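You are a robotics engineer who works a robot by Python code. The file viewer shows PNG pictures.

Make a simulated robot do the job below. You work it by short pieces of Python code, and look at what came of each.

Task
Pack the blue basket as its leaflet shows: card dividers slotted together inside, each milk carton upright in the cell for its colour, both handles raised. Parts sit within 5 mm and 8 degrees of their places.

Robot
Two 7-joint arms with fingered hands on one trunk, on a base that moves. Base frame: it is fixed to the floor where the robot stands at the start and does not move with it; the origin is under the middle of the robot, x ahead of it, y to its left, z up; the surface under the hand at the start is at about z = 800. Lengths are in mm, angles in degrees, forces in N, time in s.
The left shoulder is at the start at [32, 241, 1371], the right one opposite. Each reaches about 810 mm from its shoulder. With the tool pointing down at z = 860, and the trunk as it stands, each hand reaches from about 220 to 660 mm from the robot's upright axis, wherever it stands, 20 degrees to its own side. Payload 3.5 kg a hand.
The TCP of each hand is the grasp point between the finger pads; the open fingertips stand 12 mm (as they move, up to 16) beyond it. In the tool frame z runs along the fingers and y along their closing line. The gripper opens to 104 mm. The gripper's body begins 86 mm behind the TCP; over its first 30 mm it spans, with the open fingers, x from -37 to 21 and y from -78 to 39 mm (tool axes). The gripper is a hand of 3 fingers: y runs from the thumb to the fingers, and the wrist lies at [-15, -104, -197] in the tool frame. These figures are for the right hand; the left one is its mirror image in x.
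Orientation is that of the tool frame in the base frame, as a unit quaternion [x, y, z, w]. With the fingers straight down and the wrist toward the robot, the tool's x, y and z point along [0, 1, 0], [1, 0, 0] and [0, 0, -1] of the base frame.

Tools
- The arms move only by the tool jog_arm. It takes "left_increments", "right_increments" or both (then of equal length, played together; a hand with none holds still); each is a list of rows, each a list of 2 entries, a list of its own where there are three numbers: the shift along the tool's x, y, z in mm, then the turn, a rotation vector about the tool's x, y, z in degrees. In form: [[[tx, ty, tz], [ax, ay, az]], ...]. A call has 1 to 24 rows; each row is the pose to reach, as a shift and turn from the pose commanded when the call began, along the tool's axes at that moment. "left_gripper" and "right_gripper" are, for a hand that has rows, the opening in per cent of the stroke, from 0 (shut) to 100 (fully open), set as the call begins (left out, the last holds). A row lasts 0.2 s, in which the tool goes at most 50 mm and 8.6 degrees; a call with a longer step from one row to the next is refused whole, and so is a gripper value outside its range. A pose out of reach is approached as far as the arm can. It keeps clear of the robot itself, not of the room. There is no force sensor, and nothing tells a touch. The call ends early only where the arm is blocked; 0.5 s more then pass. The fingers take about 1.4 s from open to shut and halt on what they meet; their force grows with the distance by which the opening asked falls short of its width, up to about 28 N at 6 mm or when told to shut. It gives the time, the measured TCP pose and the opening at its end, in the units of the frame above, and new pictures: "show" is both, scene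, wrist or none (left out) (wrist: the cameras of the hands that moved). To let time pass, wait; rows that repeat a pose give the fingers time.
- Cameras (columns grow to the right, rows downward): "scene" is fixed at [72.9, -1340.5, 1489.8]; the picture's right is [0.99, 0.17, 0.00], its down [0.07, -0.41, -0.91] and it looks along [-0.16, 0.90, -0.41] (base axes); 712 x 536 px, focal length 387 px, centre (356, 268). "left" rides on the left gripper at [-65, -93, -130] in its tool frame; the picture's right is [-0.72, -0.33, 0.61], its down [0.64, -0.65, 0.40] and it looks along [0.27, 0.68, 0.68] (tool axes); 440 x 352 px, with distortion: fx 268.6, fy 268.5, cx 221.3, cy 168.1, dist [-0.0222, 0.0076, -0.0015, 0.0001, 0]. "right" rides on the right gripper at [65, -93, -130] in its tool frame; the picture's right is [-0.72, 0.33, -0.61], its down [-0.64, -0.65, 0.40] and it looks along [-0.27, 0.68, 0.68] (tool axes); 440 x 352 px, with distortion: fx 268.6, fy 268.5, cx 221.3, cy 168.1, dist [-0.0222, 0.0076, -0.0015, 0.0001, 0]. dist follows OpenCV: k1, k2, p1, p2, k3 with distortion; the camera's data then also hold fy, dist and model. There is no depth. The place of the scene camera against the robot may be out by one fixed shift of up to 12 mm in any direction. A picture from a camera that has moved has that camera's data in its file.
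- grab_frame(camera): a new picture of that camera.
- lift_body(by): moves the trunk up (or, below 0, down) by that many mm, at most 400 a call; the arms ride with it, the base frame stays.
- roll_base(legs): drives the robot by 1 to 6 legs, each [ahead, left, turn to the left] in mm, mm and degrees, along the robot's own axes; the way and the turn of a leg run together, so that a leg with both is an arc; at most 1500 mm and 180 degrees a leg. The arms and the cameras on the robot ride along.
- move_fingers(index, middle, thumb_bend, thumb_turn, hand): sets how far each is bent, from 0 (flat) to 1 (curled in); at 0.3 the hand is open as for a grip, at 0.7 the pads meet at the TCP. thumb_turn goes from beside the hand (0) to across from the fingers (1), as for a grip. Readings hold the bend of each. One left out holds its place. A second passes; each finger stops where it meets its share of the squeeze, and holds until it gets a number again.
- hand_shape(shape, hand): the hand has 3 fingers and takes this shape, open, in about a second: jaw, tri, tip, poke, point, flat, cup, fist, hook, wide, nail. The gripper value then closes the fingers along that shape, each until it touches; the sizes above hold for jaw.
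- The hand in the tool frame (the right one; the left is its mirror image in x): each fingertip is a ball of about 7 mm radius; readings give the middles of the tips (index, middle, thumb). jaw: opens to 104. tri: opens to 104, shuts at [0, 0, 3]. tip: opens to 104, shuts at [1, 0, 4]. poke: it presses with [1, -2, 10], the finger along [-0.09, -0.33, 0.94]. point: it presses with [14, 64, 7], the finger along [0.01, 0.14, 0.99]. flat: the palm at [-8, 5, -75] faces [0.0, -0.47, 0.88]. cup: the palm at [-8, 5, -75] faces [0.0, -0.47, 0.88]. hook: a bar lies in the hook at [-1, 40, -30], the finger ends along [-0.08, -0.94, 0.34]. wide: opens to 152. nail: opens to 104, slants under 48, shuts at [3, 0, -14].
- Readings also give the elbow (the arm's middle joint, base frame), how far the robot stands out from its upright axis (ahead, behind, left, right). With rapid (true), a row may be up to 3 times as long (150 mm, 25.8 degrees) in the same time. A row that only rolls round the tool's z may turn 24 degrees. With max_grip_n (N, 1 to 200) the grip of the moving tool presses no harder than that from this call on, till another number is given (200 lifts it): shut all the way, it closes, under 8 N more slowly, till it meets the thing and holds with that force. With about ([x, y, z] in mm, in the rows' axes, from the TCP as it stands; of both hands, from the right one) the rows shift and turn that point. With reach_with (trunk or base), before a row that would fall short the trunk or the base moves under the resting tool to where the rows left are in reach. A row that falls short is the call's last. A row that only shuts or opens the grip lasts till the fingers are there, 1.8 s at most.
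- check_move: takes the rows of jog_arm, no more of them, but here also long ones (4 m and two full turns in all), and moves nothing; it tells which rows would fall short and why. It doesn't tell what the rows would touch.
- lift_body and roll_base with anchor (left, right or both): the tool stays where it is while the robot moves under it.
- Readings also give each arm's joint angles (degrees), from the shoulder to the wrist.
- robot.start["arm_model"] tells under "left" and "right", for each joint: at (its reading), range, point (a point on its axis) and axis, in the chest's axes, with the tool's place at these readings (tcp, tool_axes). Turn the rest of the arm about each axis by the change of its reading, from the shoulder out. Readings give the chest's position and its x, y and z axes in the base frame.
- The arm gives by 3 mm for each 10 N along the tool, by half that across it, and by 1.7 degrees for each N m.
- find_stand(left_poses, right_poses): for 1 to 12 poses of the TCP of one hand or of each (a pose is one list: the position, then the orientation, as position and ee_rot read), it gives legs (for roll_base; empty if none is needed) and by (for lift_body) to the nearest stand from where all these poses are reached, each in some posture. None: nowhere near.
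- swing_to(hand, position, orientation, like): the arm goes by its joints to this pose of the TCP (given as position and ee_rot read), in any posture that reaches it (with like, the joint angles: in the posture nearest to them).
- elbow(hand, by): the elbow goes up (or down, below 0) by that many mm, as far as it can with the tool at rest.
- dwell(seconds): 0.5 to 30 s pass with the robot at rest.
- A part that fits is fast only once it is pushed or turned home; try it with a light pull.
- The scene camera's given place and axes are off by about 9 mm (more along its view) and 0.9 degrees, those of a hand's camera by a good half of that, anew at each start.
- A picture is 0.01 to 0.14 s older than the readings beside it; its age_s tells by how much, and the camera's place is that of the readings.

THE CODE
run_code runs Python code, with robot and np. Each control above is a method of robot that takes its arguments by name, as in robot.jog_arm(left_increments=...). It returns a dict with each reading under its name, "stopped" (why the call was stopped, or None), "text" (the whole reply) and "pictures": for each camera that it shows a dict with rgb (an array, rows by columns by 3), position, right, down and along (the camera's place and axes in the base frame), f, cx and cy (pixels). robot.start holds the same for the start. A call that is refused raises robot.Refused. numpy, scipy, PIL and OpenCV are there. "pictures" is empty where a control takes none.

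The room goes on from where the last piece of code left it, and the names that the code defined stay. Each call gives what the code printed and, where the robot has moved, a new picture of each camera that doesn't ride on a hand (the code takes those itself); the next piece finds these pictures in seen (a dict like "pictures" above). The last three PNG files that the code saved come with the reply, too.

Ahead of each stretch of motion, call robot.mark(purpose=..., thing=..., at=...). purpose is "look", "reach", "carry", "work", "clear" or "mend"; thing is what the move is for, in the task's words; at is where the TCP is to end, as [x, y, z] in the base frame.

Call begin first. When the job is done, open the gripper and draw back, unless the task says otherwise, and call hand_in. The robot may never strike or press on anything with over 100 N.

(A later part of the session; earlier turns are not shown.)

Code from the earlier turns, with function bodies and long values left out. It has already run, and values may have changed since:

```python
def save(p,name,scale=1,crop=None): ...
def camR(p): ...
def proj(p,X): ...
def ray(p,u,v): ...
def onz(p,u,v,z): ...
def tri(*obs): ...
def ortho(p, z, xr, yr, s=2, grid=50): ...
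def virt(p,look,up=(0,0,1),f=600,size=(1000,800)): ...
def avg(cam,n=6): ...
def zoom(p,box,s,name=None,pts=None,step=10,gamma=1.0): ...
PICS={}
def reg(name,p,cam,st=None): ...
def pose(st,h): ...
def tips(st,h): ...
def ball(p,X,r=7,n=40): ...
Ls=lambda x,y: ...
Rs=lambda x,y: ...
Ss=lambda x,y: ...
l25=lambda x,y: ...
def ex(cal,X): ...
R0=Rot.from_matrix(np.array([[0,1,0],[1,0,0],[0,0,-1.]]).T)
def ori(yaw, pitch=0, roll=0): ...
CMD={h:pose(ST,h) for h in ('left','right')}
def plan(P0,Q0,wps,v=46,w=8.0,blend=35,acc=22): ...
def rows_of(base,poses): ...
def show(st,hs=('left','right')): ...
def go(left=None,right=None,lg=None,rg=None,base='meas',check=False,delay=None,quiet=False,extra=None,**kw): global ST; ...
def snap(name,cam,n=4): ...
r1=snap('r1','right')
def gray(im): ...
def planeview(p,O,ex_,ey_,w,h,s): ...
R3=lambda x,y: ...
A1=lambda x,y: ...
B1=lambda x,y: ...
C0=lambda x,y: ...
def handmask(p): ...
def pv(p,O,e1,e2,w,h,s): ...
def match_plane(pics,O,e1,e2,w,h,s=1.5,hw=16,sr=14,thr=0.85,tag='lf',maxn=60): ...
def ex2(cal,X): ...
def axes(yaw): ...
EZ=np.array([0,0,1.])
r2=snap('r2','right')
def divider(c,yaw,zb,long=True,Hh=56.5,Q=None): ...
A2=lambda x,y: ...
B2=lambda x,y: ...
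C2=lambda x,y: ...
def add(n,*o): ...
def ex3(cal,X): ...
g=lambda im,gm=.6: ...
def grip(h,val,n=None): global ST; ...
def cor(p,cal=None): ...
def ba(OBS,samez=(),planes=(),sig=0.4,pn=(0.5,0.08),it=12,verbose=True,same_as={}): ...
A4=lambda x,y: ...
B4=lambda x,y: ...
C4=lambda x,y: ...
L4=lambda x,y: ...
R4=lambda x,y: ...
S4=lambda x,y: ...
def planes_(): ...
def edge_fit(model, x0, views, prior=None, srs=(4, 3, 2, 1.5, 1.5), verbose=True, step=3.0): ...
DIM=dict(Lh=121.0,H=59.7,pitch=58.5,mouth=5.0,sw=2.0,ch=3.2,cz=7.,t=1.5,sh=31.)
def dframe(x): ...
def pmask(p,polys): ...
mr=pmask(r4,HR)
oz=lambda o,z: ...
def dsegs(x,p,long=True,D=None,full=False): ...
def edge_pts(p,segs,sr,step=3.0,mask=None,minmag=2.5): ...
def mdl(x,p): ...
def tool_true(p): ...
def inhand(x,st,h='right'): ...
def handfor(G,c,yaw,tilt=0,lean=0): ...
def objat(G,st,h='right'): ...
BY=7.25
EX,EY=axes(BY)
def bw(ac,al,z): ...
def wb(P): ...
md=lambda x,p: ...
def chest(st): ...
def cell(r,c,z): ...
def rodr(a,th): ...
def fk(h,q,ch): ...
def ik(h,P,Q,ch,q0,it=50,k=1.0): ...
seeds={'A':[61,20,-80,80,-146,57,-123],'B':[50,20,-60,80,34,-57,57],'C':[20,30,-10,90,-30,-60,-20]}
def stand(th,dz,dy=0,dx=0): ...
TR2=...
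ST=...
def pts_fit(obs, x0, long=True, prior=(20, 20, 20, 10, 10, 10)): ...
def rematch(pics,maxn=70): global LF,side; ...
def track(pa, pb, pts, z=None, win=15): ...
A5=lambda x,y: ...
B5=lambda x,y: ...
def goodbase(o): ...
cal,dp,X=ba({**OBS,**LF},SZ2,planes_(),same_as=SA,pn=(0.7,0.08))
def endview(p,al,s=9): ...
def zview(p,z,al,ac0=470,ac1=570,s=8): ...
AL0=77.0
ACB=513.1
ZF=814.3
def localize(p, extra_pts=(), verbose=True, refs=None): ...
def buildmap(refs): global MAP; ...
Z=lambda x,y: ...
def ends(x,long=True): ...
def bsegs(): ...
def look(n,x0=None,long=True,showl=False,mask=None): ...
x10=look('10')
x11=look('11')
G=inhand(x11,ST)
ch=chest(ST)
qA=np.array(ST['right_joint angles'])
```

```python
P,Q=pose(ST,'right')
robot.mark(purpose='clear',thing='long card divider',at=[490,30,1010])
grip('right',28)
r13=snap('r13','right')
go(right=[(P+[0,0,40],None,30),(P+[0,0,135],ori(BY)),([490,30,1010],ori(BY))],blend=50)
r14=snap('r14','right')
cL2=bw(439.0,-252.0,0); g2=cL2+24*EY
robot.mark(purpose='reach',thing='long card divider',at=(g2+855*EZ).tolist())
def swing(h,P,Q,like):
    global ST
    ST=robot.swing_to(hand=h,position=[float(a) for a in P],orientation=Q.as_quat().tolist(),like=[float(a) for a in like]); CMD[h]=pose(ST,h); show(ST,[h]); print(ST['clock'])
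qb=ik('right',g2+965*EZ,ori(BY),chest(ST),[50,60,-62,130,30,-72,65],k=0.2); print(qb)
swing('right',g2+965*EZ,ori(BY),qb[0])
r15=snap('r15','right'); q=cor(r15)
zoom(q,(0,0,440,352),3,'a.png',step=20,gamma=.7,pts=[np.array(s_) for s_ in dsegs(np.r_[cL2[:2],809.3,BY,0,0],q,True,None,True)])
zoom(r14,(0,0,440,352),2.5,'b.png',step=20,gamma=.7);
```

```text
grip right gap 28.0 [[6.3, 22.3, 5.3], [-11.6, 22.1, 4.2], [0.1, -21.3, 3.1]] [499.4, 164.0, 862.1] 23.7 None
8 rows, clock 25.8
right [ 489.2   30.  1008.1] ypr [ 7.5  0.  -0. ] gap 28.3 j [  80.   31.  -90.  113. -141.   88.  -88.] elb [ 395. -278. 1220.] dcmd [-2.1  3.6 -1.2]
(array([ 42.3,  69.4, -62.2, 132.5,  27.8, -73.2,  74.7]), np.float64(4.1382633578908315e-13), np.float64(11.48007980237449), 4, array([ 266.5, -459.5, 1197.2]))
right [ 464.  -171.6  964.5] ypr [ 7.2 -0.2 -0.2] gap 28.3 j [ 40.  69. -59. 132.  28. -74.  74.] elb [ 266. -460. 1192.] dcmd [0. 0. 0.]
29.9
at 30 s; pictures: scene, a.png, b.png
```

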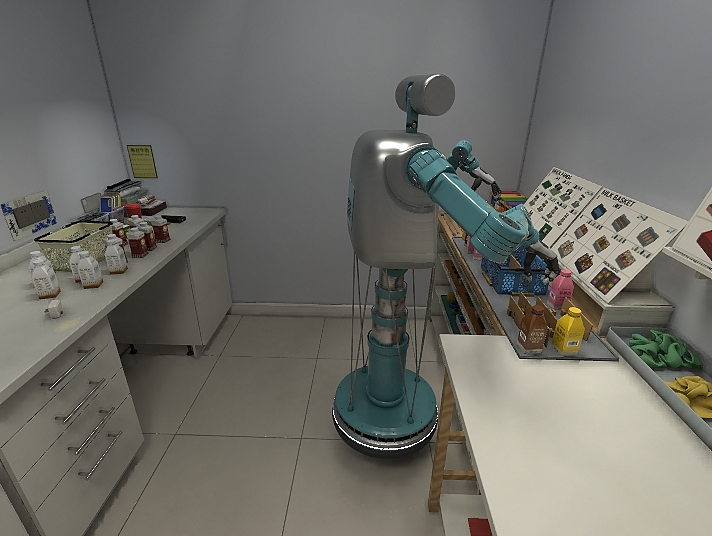

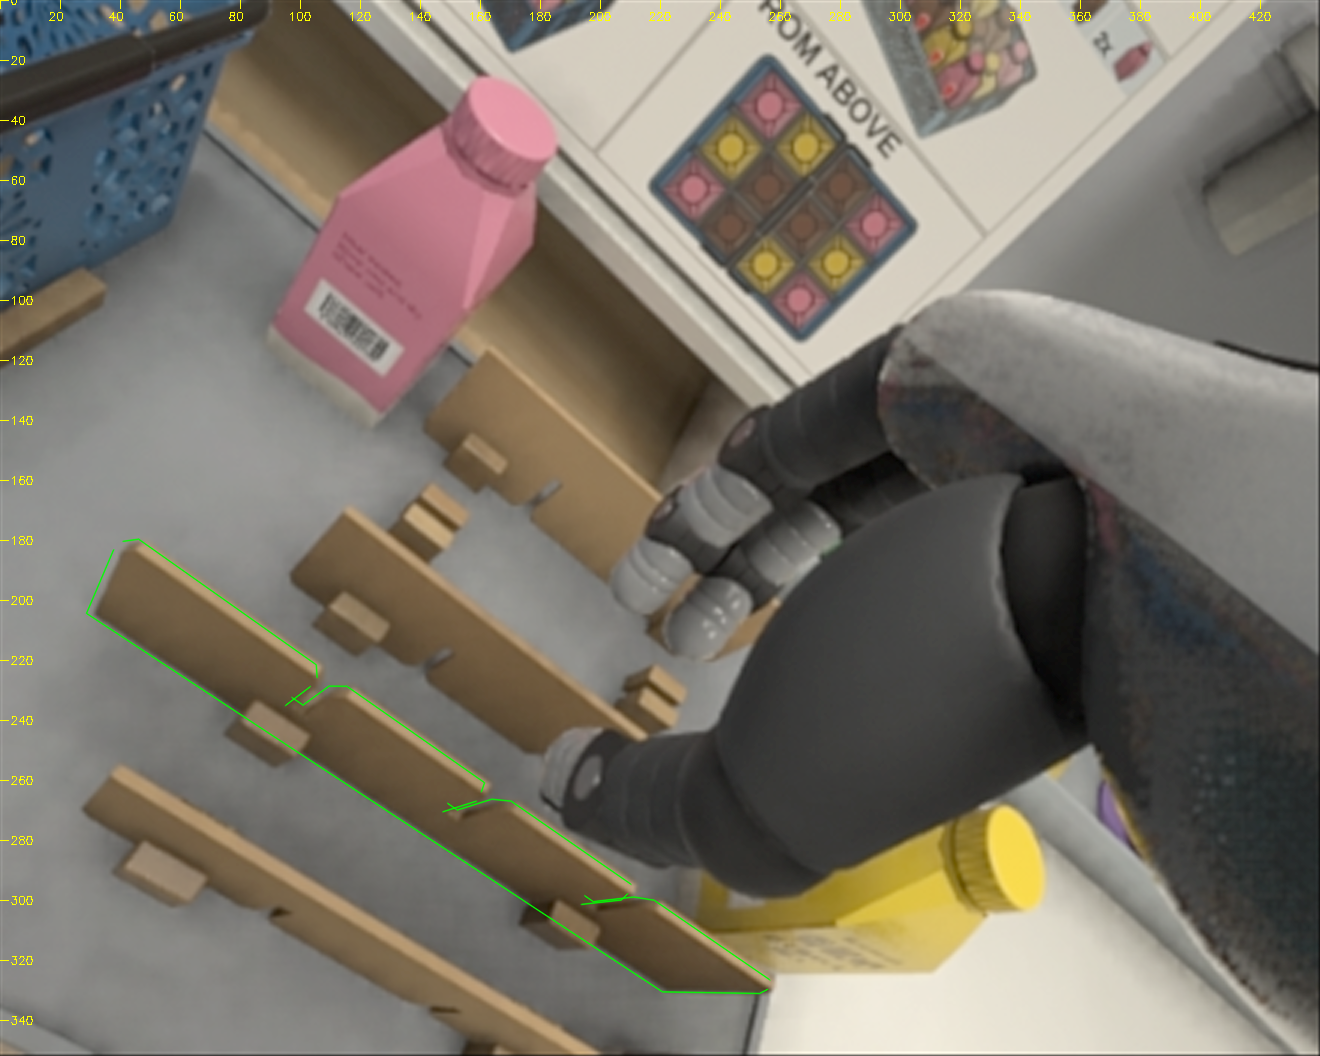

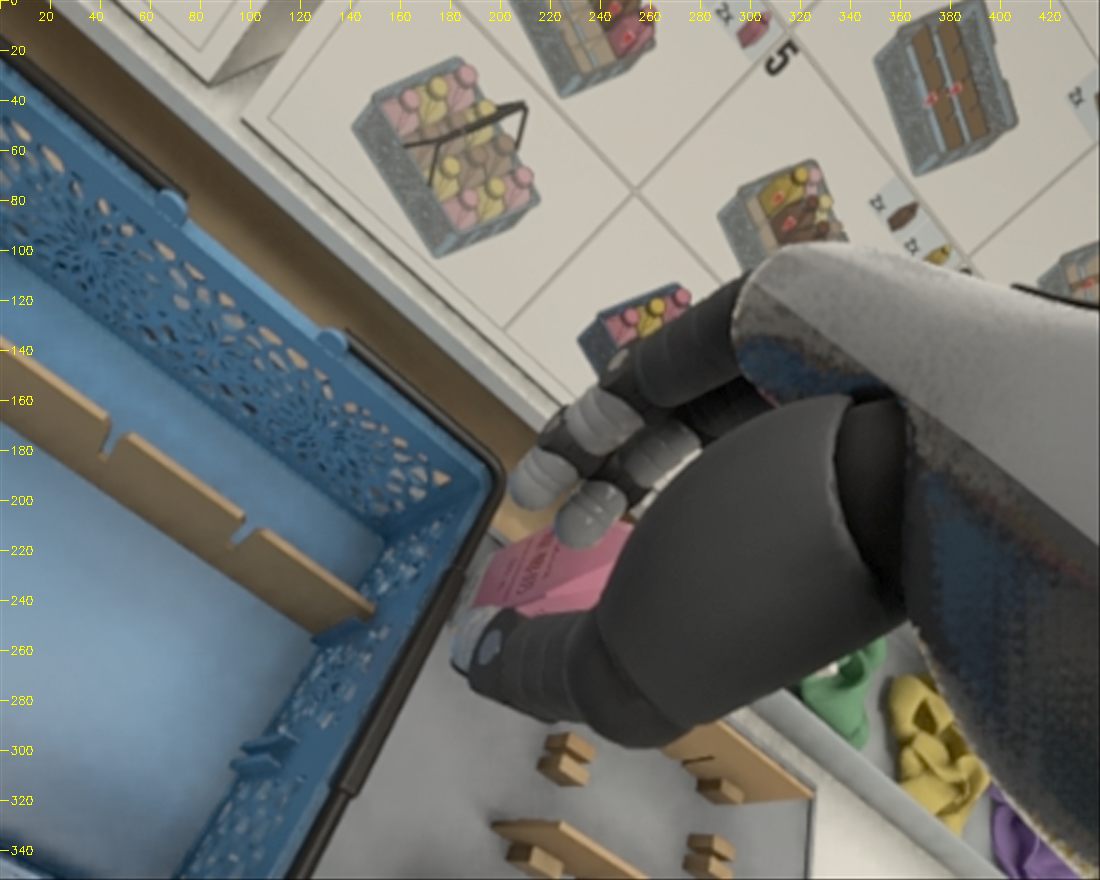

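```python
q15=localize(r15); q14=localize(r14)
HO=[[(440,110),(330,90),(290,95),(225,155),(200,190),(200,208),(222,222),(238,222),(236,240),(182,240),(176,265),(190,282),(235,295),(262,303),(365,252),(440,352)]]
mo=pmask(r15,HO)
xL2=edge_fit(md,np.r_[cL2[:2],809.3,BY,0,0],[(q15,mo)],prior=[4,4,1.0,1,.3,2],srs=(3,2,1.5,1)); ends(xL2)
DIMS=dict(DIM,Lh=88.5,sh=30)
def ms(x,p): return dsegs(x,p,False,dict(Lh=x[6]))
q1=cor(r1); q2=cor(r2); XS=[]
m1=pmask(r1,HO+[[(180,230),(260,200),(260,296),(180,275)]]); m2=pmask(r2,HO)
for ac,views in ((574.5,[(q15,mo),(q1,m1),(q14,pmask(r14,HO))]),(484.0,[(q15,mo),(q1,m1),(q2,m2)]),(394,[(q15,mo)])):
    x=edge_fit(ms,np.r_[bw(ac,-252.5,809.3),BY,0,0,87.5],views,prior=[4,4,1.0,1,.3,2,3],srs=(3,2,1.5,1)); XS.append(x); print(wb(x[:3]))
zoom(q15,(10,100,300,352),4.5,'a.png',step=20,gamma=.7,pts=[np.array(s_) for s_ in dsegs(xL2,q15,True,None,True)]+[np.array(s_) for x in XS for s_ in dsegs(x,q15,False,dict(Lh=x[6]),True)])
xb=edge_fit(md,np.r_[bw(ACB,77,814),BY,0,0],[(q14,pmask(r14,HO))],prior=[4,4,2,1,.3,2],srs=(3,2,1.5,1)); ends(xb)
zoom(q14,(0,100,220,352),4.5,'b.png',step=20,gamma=.6,pts=[np.array(s_) for s_ in dsegs(xb,q14,True,None,True)]+bsegs());
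```

```text
loc r15 11 [-0.98, -0.72, -0.52, -0.05, 0.03, 0.02] med 0.17
loc r14 28 [-0.45, -1.29, -0.28, -0.04, 0.07, -0.08] med 0.1
fit [468.07, -194.8, 809.82, 7.37, -0.11, -0.3] sd [0.17, 0.13, 0.56, 0.09, 0.24, 0.09] n [147] med 0.05
centre [ 439.7 -252.3  809.8] ypl [7.37, -0.11, -0.3] bottom ends [ 439.5 -131.7  809.6] [ 440.  -372.9  810. ] top ends [ 439.2 -131.6  869.7] [ 439.7 -372.8  870.1]
fit [601.21, -176.28, 808.54, 7.22, 0.06, -0.32, 85.43] sd [0.25, 0.49, 0.34, 0.17, 0.24, 0.12, 0.59] n [51, 57, 30] med 0.1
[ 574.2 -250.7  808.5]
fit [511.92, -189.46, 810.1, 7.36, -0.03, -0.24, 86.89] sd [0.31, 2.39, 0.23, 0.05, 0.14, 0.05, 2.42] n [67, 80, 135] med 0.16
[ 483.9 -252.6  810.1]
fit [423.72, -201.57, 809.32, 7.38, -0.07, -0.06, 87.31] sd [0.35, 2.41, 1.0, 0.07, 0.27, 0.08, 2.43] n [95] med 0.06
[ 394.9 -253.4  809.3]
fit [497.73, 144.92, 813.55, 7.35, -0.08, -0.17] sd [0.77, 0.48, 2.05, 0.13, 0.3, 0.2] n [108] med 0.04
centre [512.   80.9 813.5] ypl [7.35, -0.08, -0.17] bottom ends [511.8 201.5 813.4] [512.2 -39.7 813.7] top ends [511.7 201.6 873.5] [512.1 -39.6 873.8]
at 30 s; pictures: a.png, b.png
```

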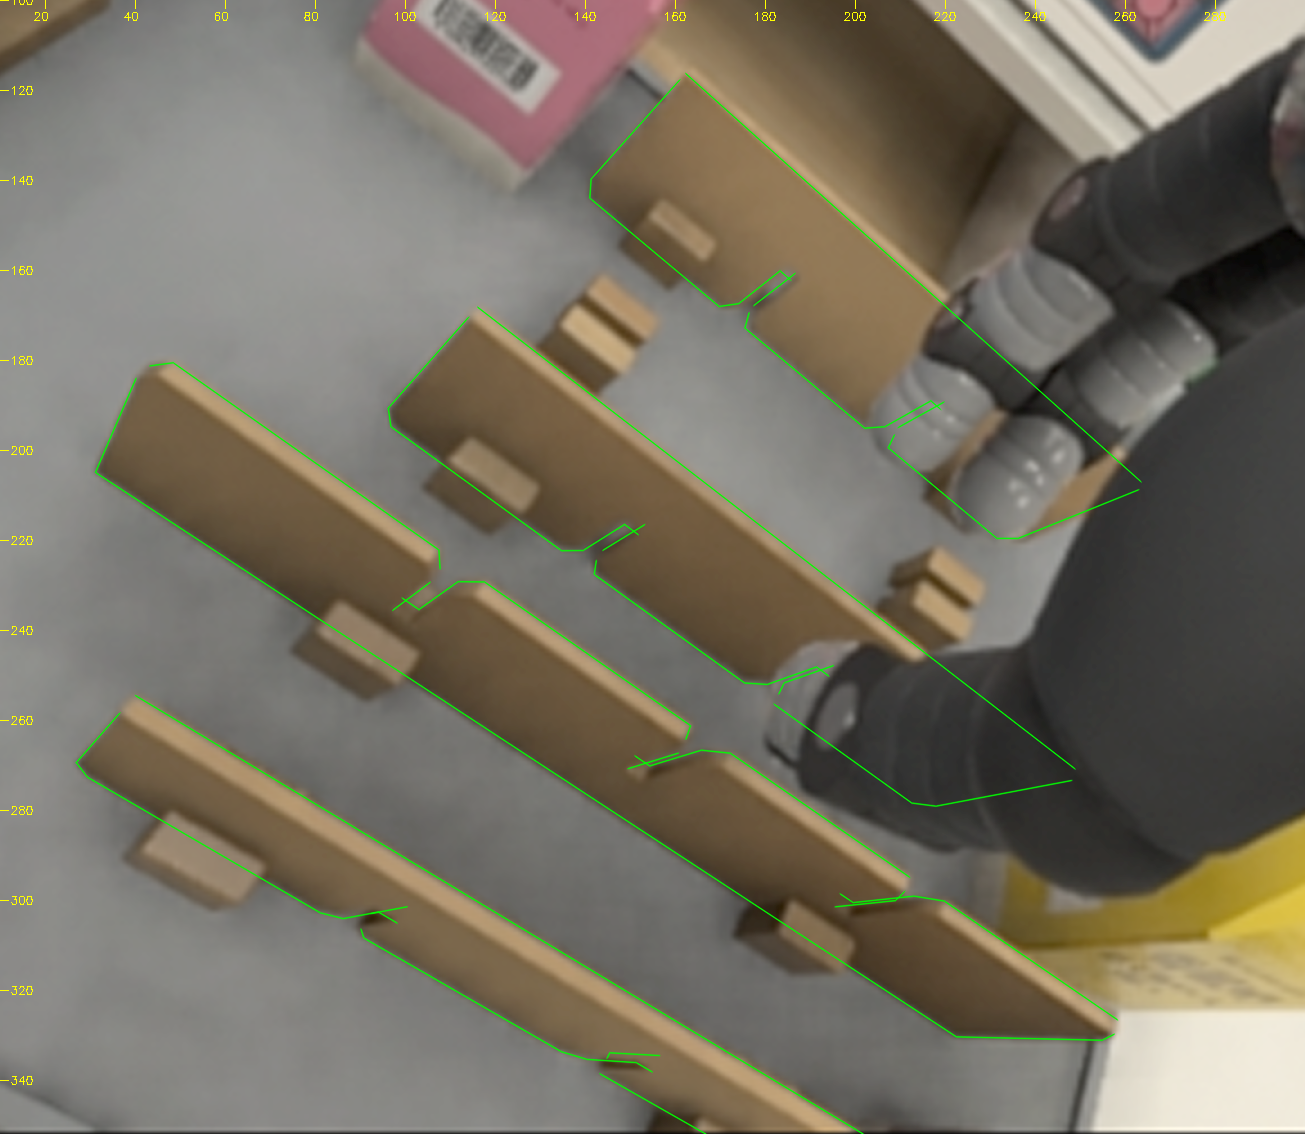

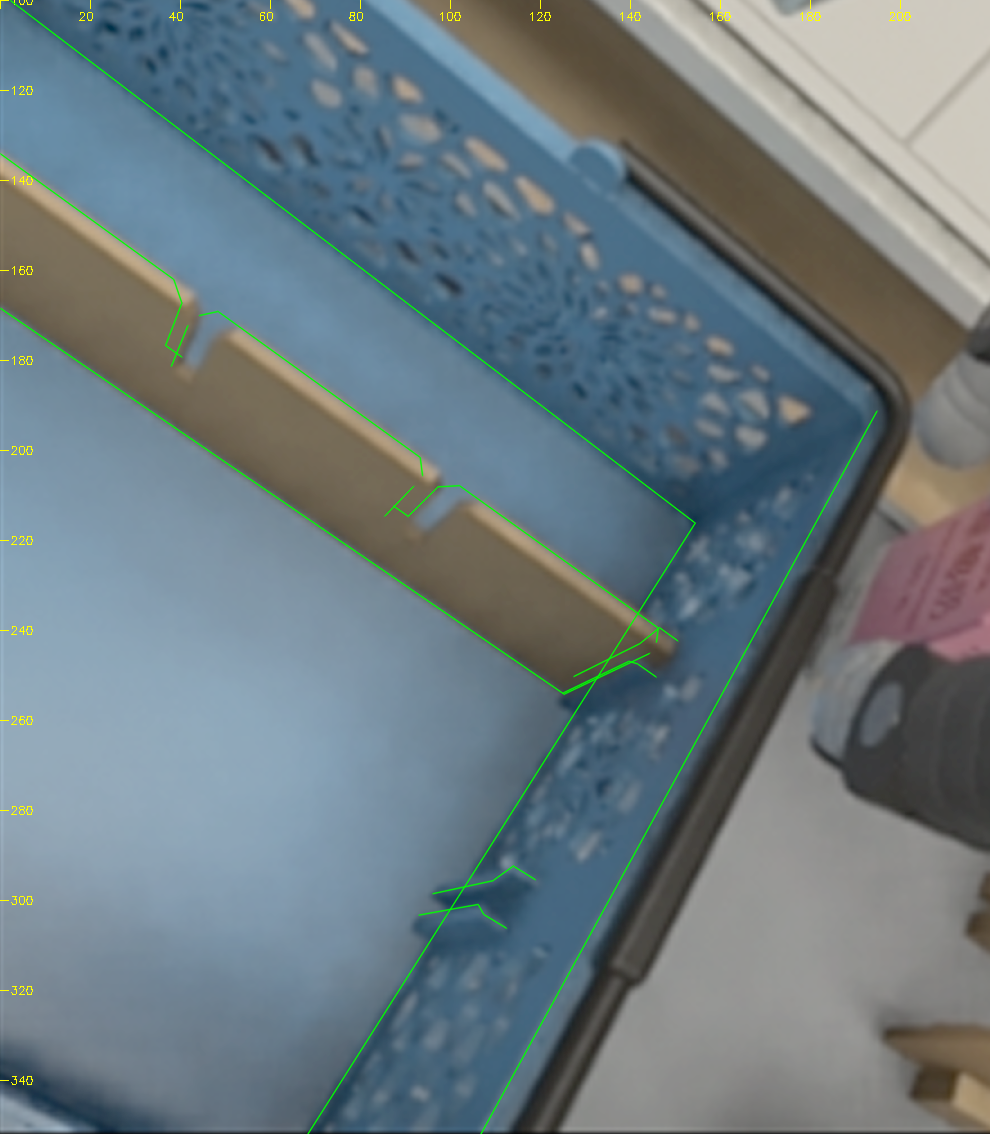

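```python
g2=np.r_[xL2[:2],857]+23*EY
robot.mark(purpose='reach',thing='long card divider',at=g2.tolist())
go(right=[(g2+35*EZ,ori(7.35)),(g2,ori(7.35),25)])
grip('right',0,9)
G=inhand(xL2,ST); print(G[0]); ACF=ACB-58.7
P,Q=pose(ST,'right')
end=handfor(G,bw(ACF,AL0,924),BY-9)
wp=[(P+45*EZ,None,22),(P+122*EZ+45*EY,None),(end[0]+8*EZ-40*EY,ori(BY-6)),end]
robot.mark(purpose='carry',thing='long card divider',at=handfor(G,bw(ACF,AL0,ZF),BY)[0].tolist())
go(right=wp)
x16=look('16',showl=True)
```

```text
5 rows, clock 31.4
right [ 465.  -170.5  857.8] ypr [7.1 0.  0.3] gap 28.3 j [ 30.  61. -64. 118.  12. -62.  77.] elb [ 253. -441. 1145.] dcmd [-0.2  1.5  0.8]
grip right gap 0.0 [[5.3, 2.1, 4.1], [-11.0, 3.5, 4.7], [0.0, -10.1, 2.6]] [467.8, -170.4, 858.6] 33.2 None
[-24.5  -2.8  48.6]
12 rows, clock 36.1
right [441.9 158.8 972.4] ypr [-1.8  0.4  0.2] gap 0.0 j [  57.   -0.  -72.   90.   13. -105.   86.] elb [ 335. -129. 1113.] dcmd [0.9 2.1 3. ]
loc r16 27 [0.48, -0.01, 0.55, 0.01, -0.03, 0.05] med 0.07
fit [434.34, 137.65, 921.0, 1.25, 3.79, 2.95] sd [0.11, 0.07, 0.28, 0.07, 0.12, 0.12] n [212] med 0.09
centre [448.2  81.7 921. ] ypl [1.25, 3.79, 2.95] bottom ends [460.8 201.4 929. ] [435.7 -37.9 913. ] top ends [463.5 197.1 988.8] [438.3 -42.2 972.9]
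score 273 in hand [-21.6  -6.5  51.4] [3.06, 3.53, 2.56]
loc l16 49 [0.22, -0.08, -0.32, -0.01, -0.01, -0.02] med 0.05
[[5.3, 2.1, 4.1], [-11.0, 3.5, 4.7], [0.0, -10.1, 2.6]] 0.0
at 36 s; pictures: scene, a.png, b.png
```

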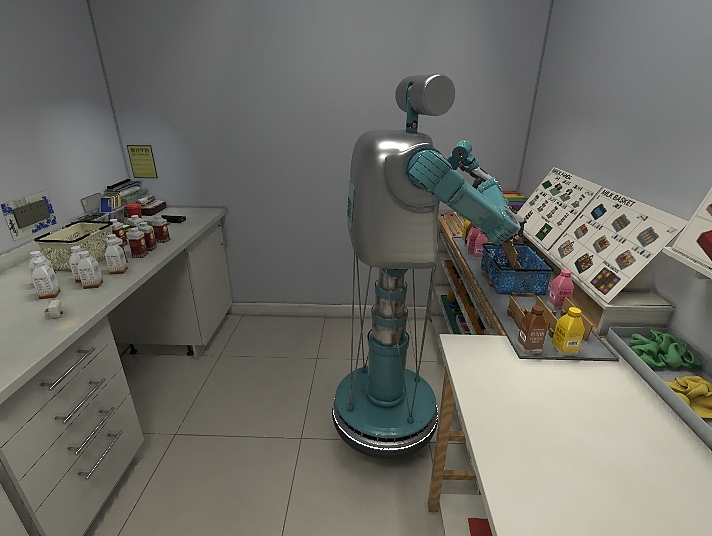

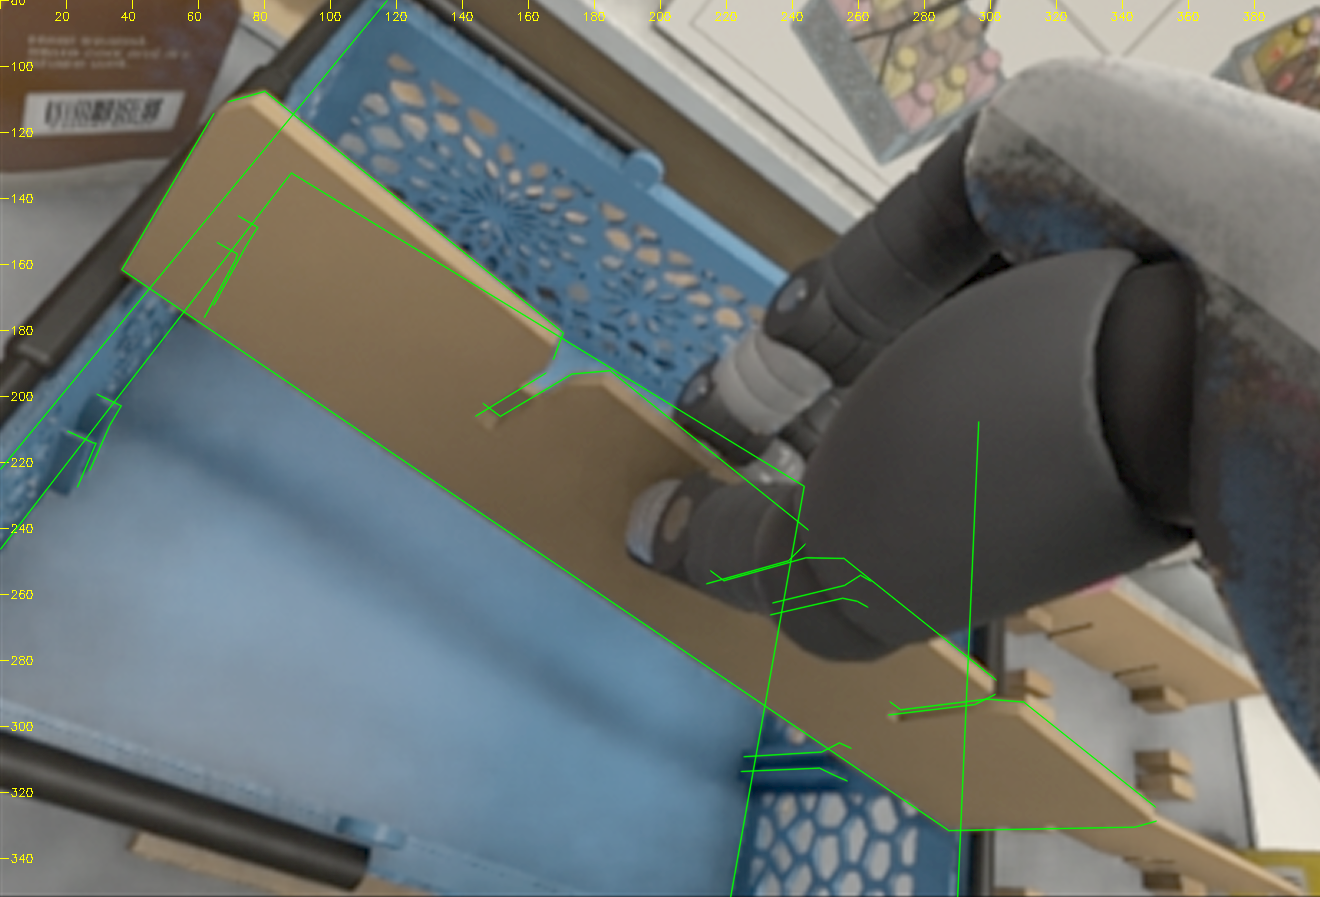

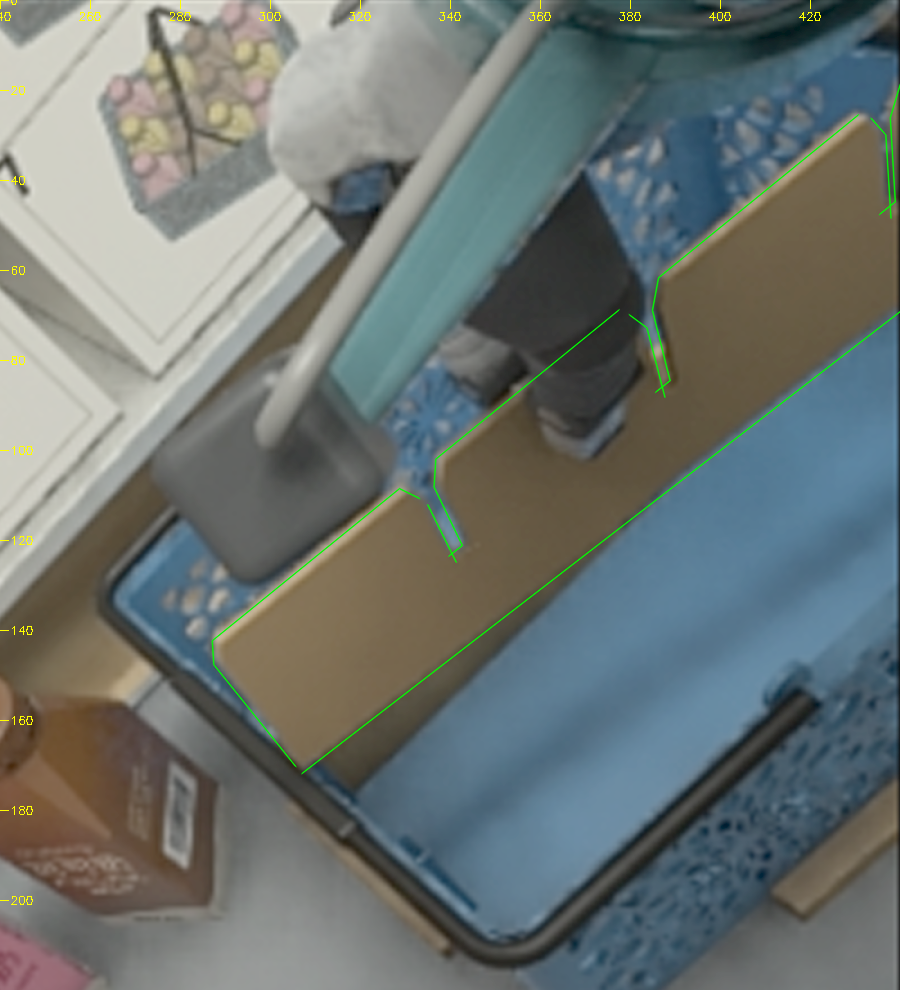

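```python
l16=PICS['l16']; ml=pmask(l16,[[(270,0),(440,0),(440,22),(385,60),(380,100),(355,102),(330,108),(300,132),(270,110)]])
xj=edge_fit(md,x16,[(cor(PICS['r16']),mr),(cor(l16),ml)],prior=[4,4,4,3,3,3],srs=(2,1.5,1)); ends(xj)
G=inhand((x16+xj)/2,ST)
wp=[handfor(G,bw(ACF,AL0,920),BY-9),handfor(G,bw(ACF,AL0,896),BY-9)+(12,),handfor(G,bw(ACF,AL0,870),BY)+(12,)]
go(right=wp,v=20,w=5,blend=3)
x17=look('17')
```

```text
fit [433.23, 137.06, 923.85, 1.58, 4.33, 1.92] sd [0.12, 0.07, 0.28, 0.07, 0.11, 0.11] n [207, 73] med 0.15
centre [447.1  81.3 923.9] ypl [1.58, 4.33, 1.92] bottom ends [459. 201. 933.] [435.2 -38.4 914.7] top ends [460.5 196.2 992.8] [436.7 -43.1 974.6]
7 rows, clock 37.9
right [444.1 158.4 917.9] ypr [ 3.6 -2.5 -3.6] gap 0.0 j [ 59.   1. -84.  85.  16. -96.  89.] elb [ 341. -131. 1120.] dcmd [0.4 1.5 2.3]
loc r17 16 [0.2, -0.48, 0.16, -0.02, -0.0, -0.01] med 0.12
fit [438.04, 132.12, 868.39, 4.38, -0.42, 2.36] sd [0.1, 0.06, 0.22, 0.08, 0.11, 0.1] n [214] med 0.08
centre [451.2  75.8 868.4] ypl [4.38, -0.42, 2.36] bottom ends [457.3 196.2 867.5] [445.2 -44.7 869.3] top ends [459.8 196.6 927.5] [447.7 -44.3 929.3]
score 280 in hand [-22.6  -9.7  50.7] [0.68, 3.32, 4.55]
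[[5.3, 2.1, 4.1], [-10.4, 2.8, 4.8], [0.0, -10.1, 2.6]] 0.0
at 38 s; pictures: scene, a.png
```

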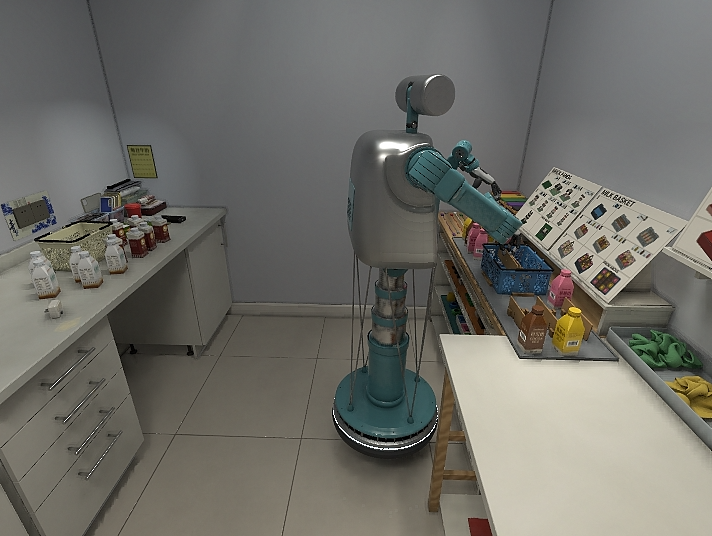

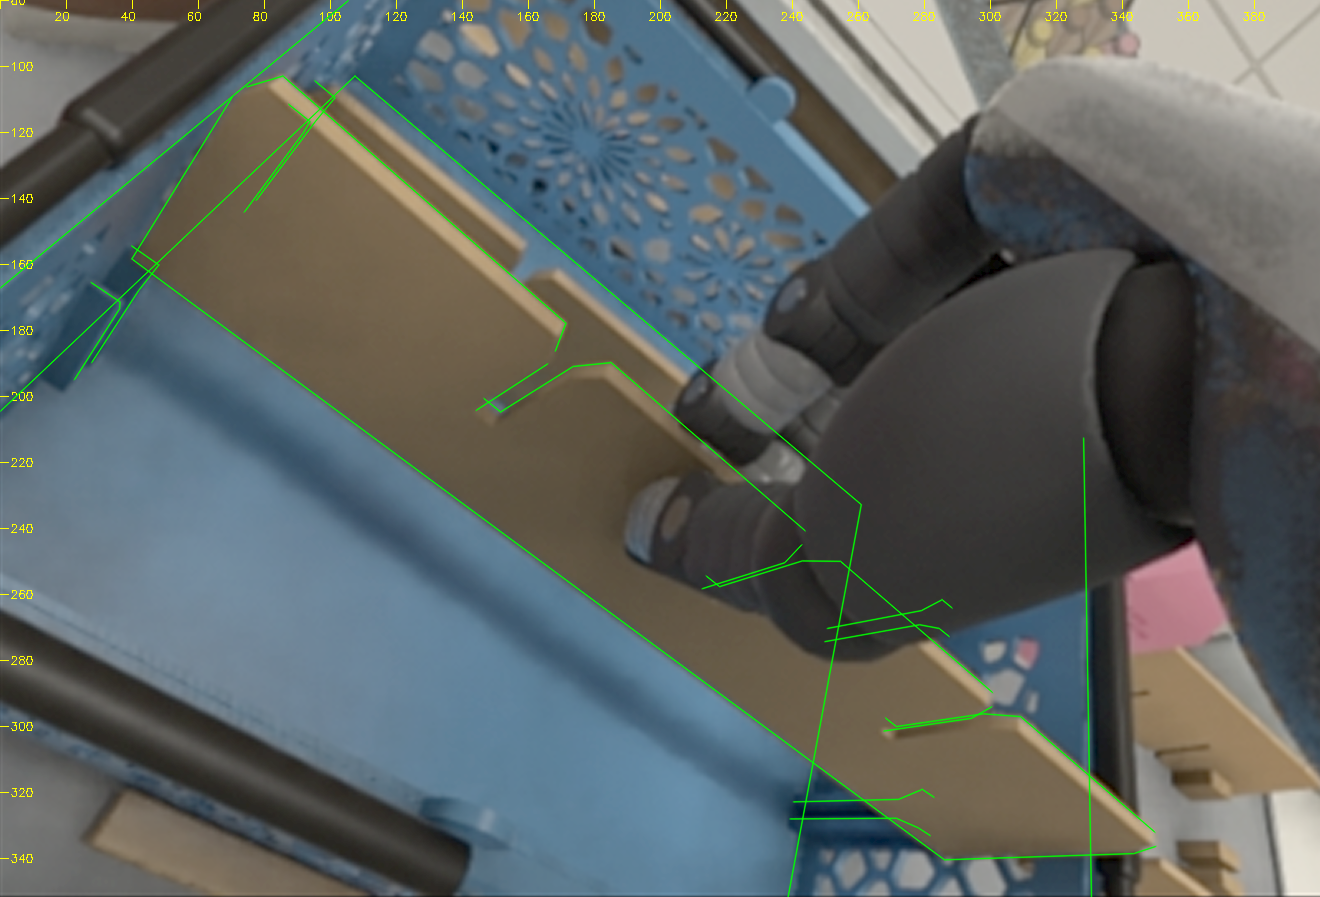

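```python
G=inhand(x17,ST)
go(right=[handfor(G,bw(ACF,AL0+0.2,868.5),BY-0.3)],v=6,w=2)
x18=look('18')
```

```text
2 rows, clock 38.6
right [443.9 159.  917.8] ypr [ 6.2 -4.9 -2.8] gap 0.0 j [ 59.   2. -85.  87.  14. -94.  89.] elb [ 343. -135. 1119.] dcmd [0.4 0.7 1.6]
loc r18 17 [0.11, 0.03, 0.1, 0.0, -0.0, -0.02] med 0.08
fit [445.12, 134.27, 863.3, 6.13, -3.26, -0.57] sd [0.14, 0.1, 0.28, 0.11, 0.17, 0.12] n [207] med 0.13
centre [458.5  77.  863.3] ypl [6.13, -3.26, -0.57] bottom ends [460.9 197.4 856.4] [456.2 -43.4 870.2] top ends [460.3 200.8 916.4] [455.6 -39.9 930.2]
score 207 in hand [-21.5  -5.9  55.6] [-0.07, 0.07, 3.96]
[[5.3, 2.1, 4.1], [-10.4, 2.8, 4.8], [0.0, -10.1, 2.6]] 0.0
at 39 s; pictures: scene, a.png
```

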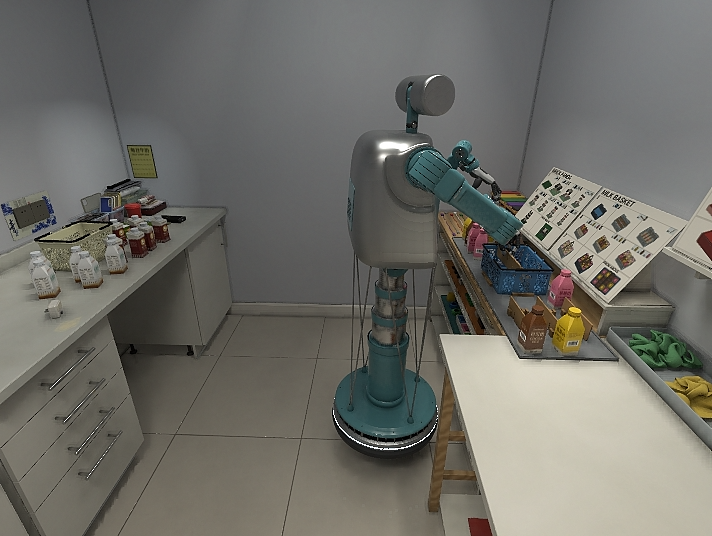

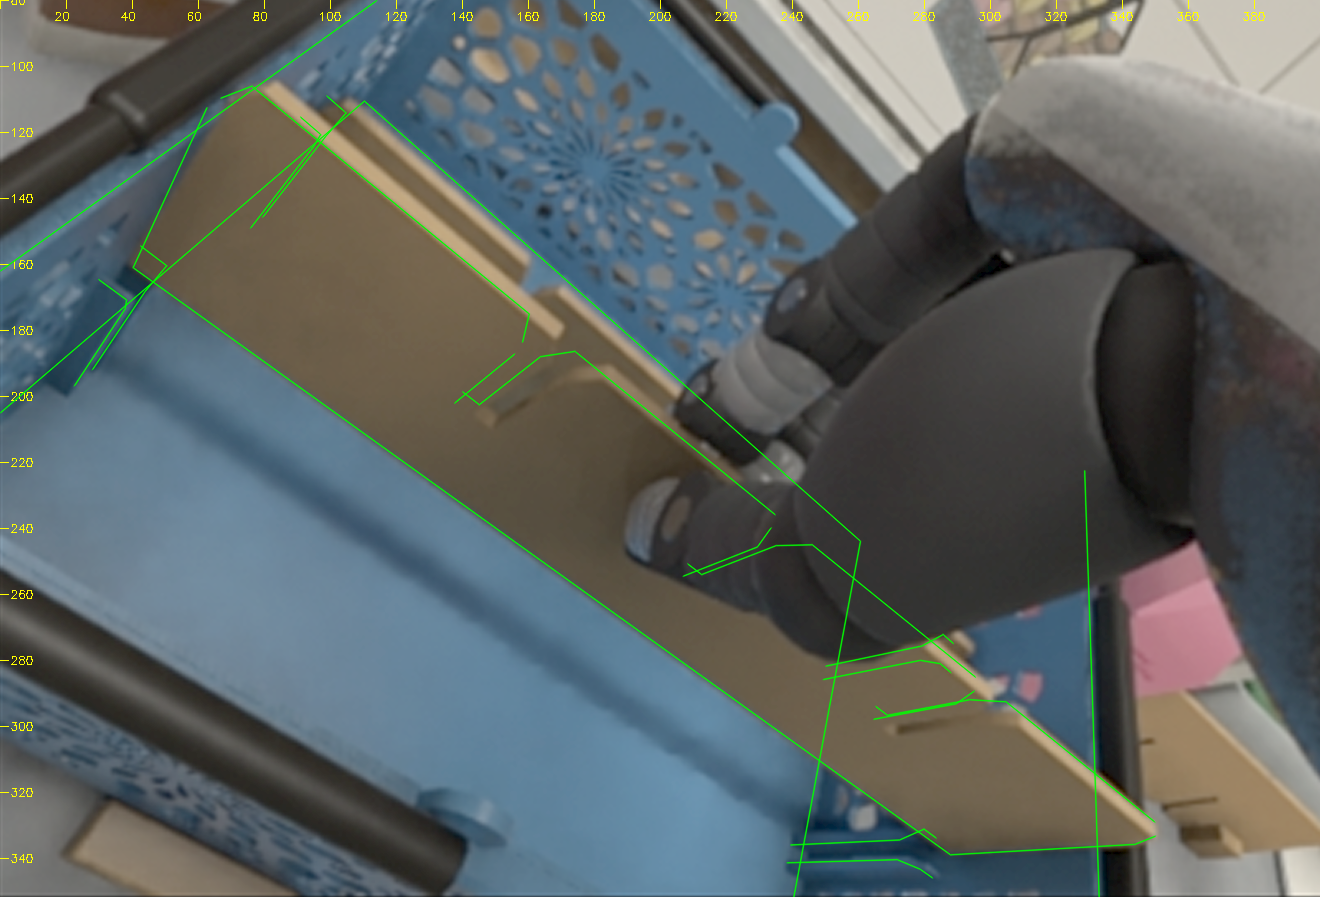

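```python
def dscore(q,m,x,mask):
    e=edge_pts(q,m(x,q),1.0,mask=mask,step=2); S_=np.array(m(x,q)); I=e[:,0].astype(int); P=S_[I,0]+(S_[I,1]-S_[I,0])*e[:,1:2]
    return (abs(((proj(q,P)-e[:,2:4])*e[:,4:6]).sum(1))<0.35).sum()
def dfit(q,xi,long=True,mask=None,n=10,sp=(1.5,1.5,1.5,2,1.5,1.5)):
    m=(lambda x,p:dsegs(x,p,long)); mask=mr if mask is None else mask; best=None; rng=np.random.default_rng(0)
    for k in range(n):
        x0=np.array(xi)+(rng.normal(size=6)*sp if k else 0)
        x=edge_fit(m,x0,[(q,mask)],prior=[4,4,4,3,3,3],srs=(4,3,2,1.5) if k%2==0 else (7,4,2,1.5),verbose=False,step=5)
        sc=dscore(q,m,x,mask)
        if best is None or sc>best[0]: best=(sc,x)
    x=edge_fit(m,best[1],[(q,mask)],prior=[4,4,4,3,3,3],srs=(1.5,1)); print('score',dscore(q,m,x,mask)); return x
def look(n,x0=None,long=True,showl=False,mask=None,new=True,box=(0,80,400,352),sc=3.3):
    r=snap('r'+n,'right') if new else PICS['r'+n]; q=localize(r); xi=objat(G,ST) if x0 is None else np.array(x0)
    x=dfit(q,xi,long,mask); ends(x,long)
    Gn=inhand(x,ST); print('in hand',Gn[0],np.round((R0*Gn[1]).as_euler('ZXY',degrees=True),2).tolist())
    zoom(q,box,sc,'a.png',step=20,gamma=.6,pts=[np.array(s_) for s_ in dsegs(x,q,long,None,True)]+bsegs())
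    if showl:
        l=snap('l'+n,'left'); ql=localize(l); zoom(ql,(240,0,440,220),4.5,'b.png',step=20,gamma=.6,pts=[np.array(s_) for s_ in dsegs(x,ql,long,None,True)])
    print(ST['right_fingertips'],ST['right_finger_gap']); return x
x18=look('18',new=False)
```

```text
loc r18 17 [0.11, 0.03, 0.1, 0.0, -0.0, -0.02] med 0.08
fit [442.86, 133.12, 867.68, 7.74, -0.22, -0.13] sd [0.1, 0.06, 0.19, 0.08, 0.11, 0.09] n [215] med 0.07
score 287
centre [456.1  76.2 867.7] ypl [7.74, -0.22, -0.13] bottom ends [455.1 196.8 867.2] [457.2 -44.4 868.1] top ends [454.9 197.  927.3] [457.  -44.2 928.2]
in hand [-22.7  -7.9  51.1] [1.29, 3.22, 4.31]
[[5.3, 2.1, 4.1], [-10.4, 2.8, 4.8], [0.0, -10.1, 2.6]] 0.0
at 39 s; pictures: a.png
```

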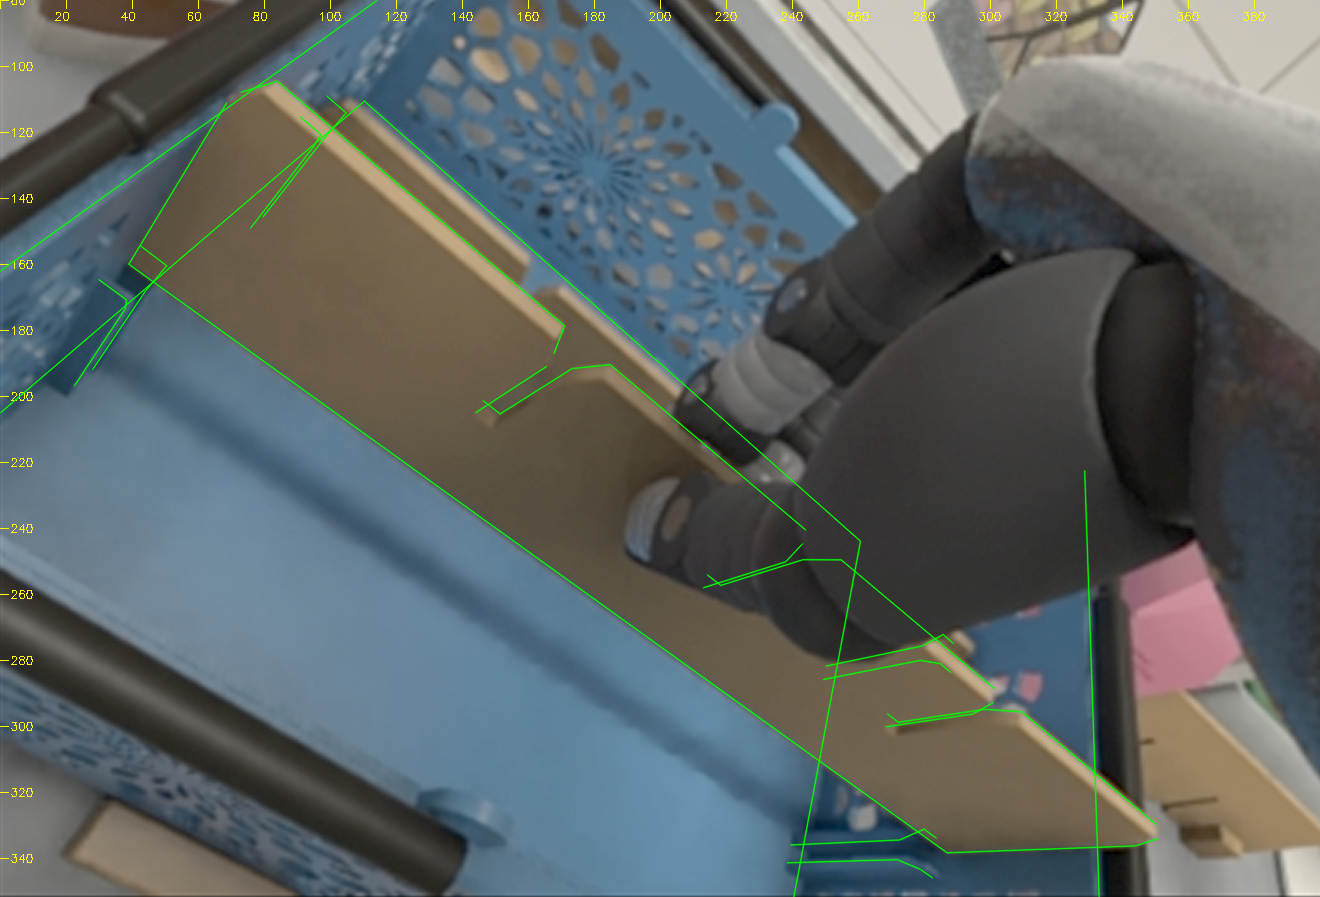

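```python
G=inhand(x18,ST)
go(right=[handfor(G,bw(ACF,AL0,867),BY+.1)+(4,),handfor(G,bw(ACF,AL0,853),BY+.1)+(8,),handfor(G,bw(ACF,AL0,ZF-1),BY+.1)],v=14,w=2,blend=1)
x19=look('19')
zoom(PICS['r19'],(0,0,440,352),3,'b.png',step=20,gamma=.6);
```

```text
6 rows, clock 40.2
right [442.6 160.2 863.5] ypr [ 5.8 -4.7 -2.4] gap 0.0 j [ 55.   0. -89.  79.  10. -87.  92.] elb [ 328. -132. 1099.] dcmd [0.4 1.5 1.6]
loc r19 19 [-0.05, -0.21, 0.4, 0.0, 0.03, -0.01] med 0.13
fit [442.26, 136.04, 811.93, 7.35, -0.11, -0.01] sd [0.13, 0.09, 0.25, 0.09, 0.12, 0.11] n [198] med 0.06
score 267
centre [455.9  79.1 811.9] ypl [7.35, -0.11, -0.01] bottom ends [455.7 199.7 811.7] [456.1 -41.5 812.1] top ends [455.7 199.9 871.8] [456.1 -41.3 872.2]
in hand [-21.4  -6.8  52.3] [1.32, 2.82, 4.32]
[[5.3, 2.1, 4.1], [-10.4, 2.8, 4.8], [0.0, -10.1, 2.6]] 0.0
at 40 s; pictures: scene, a.png, b.png
```

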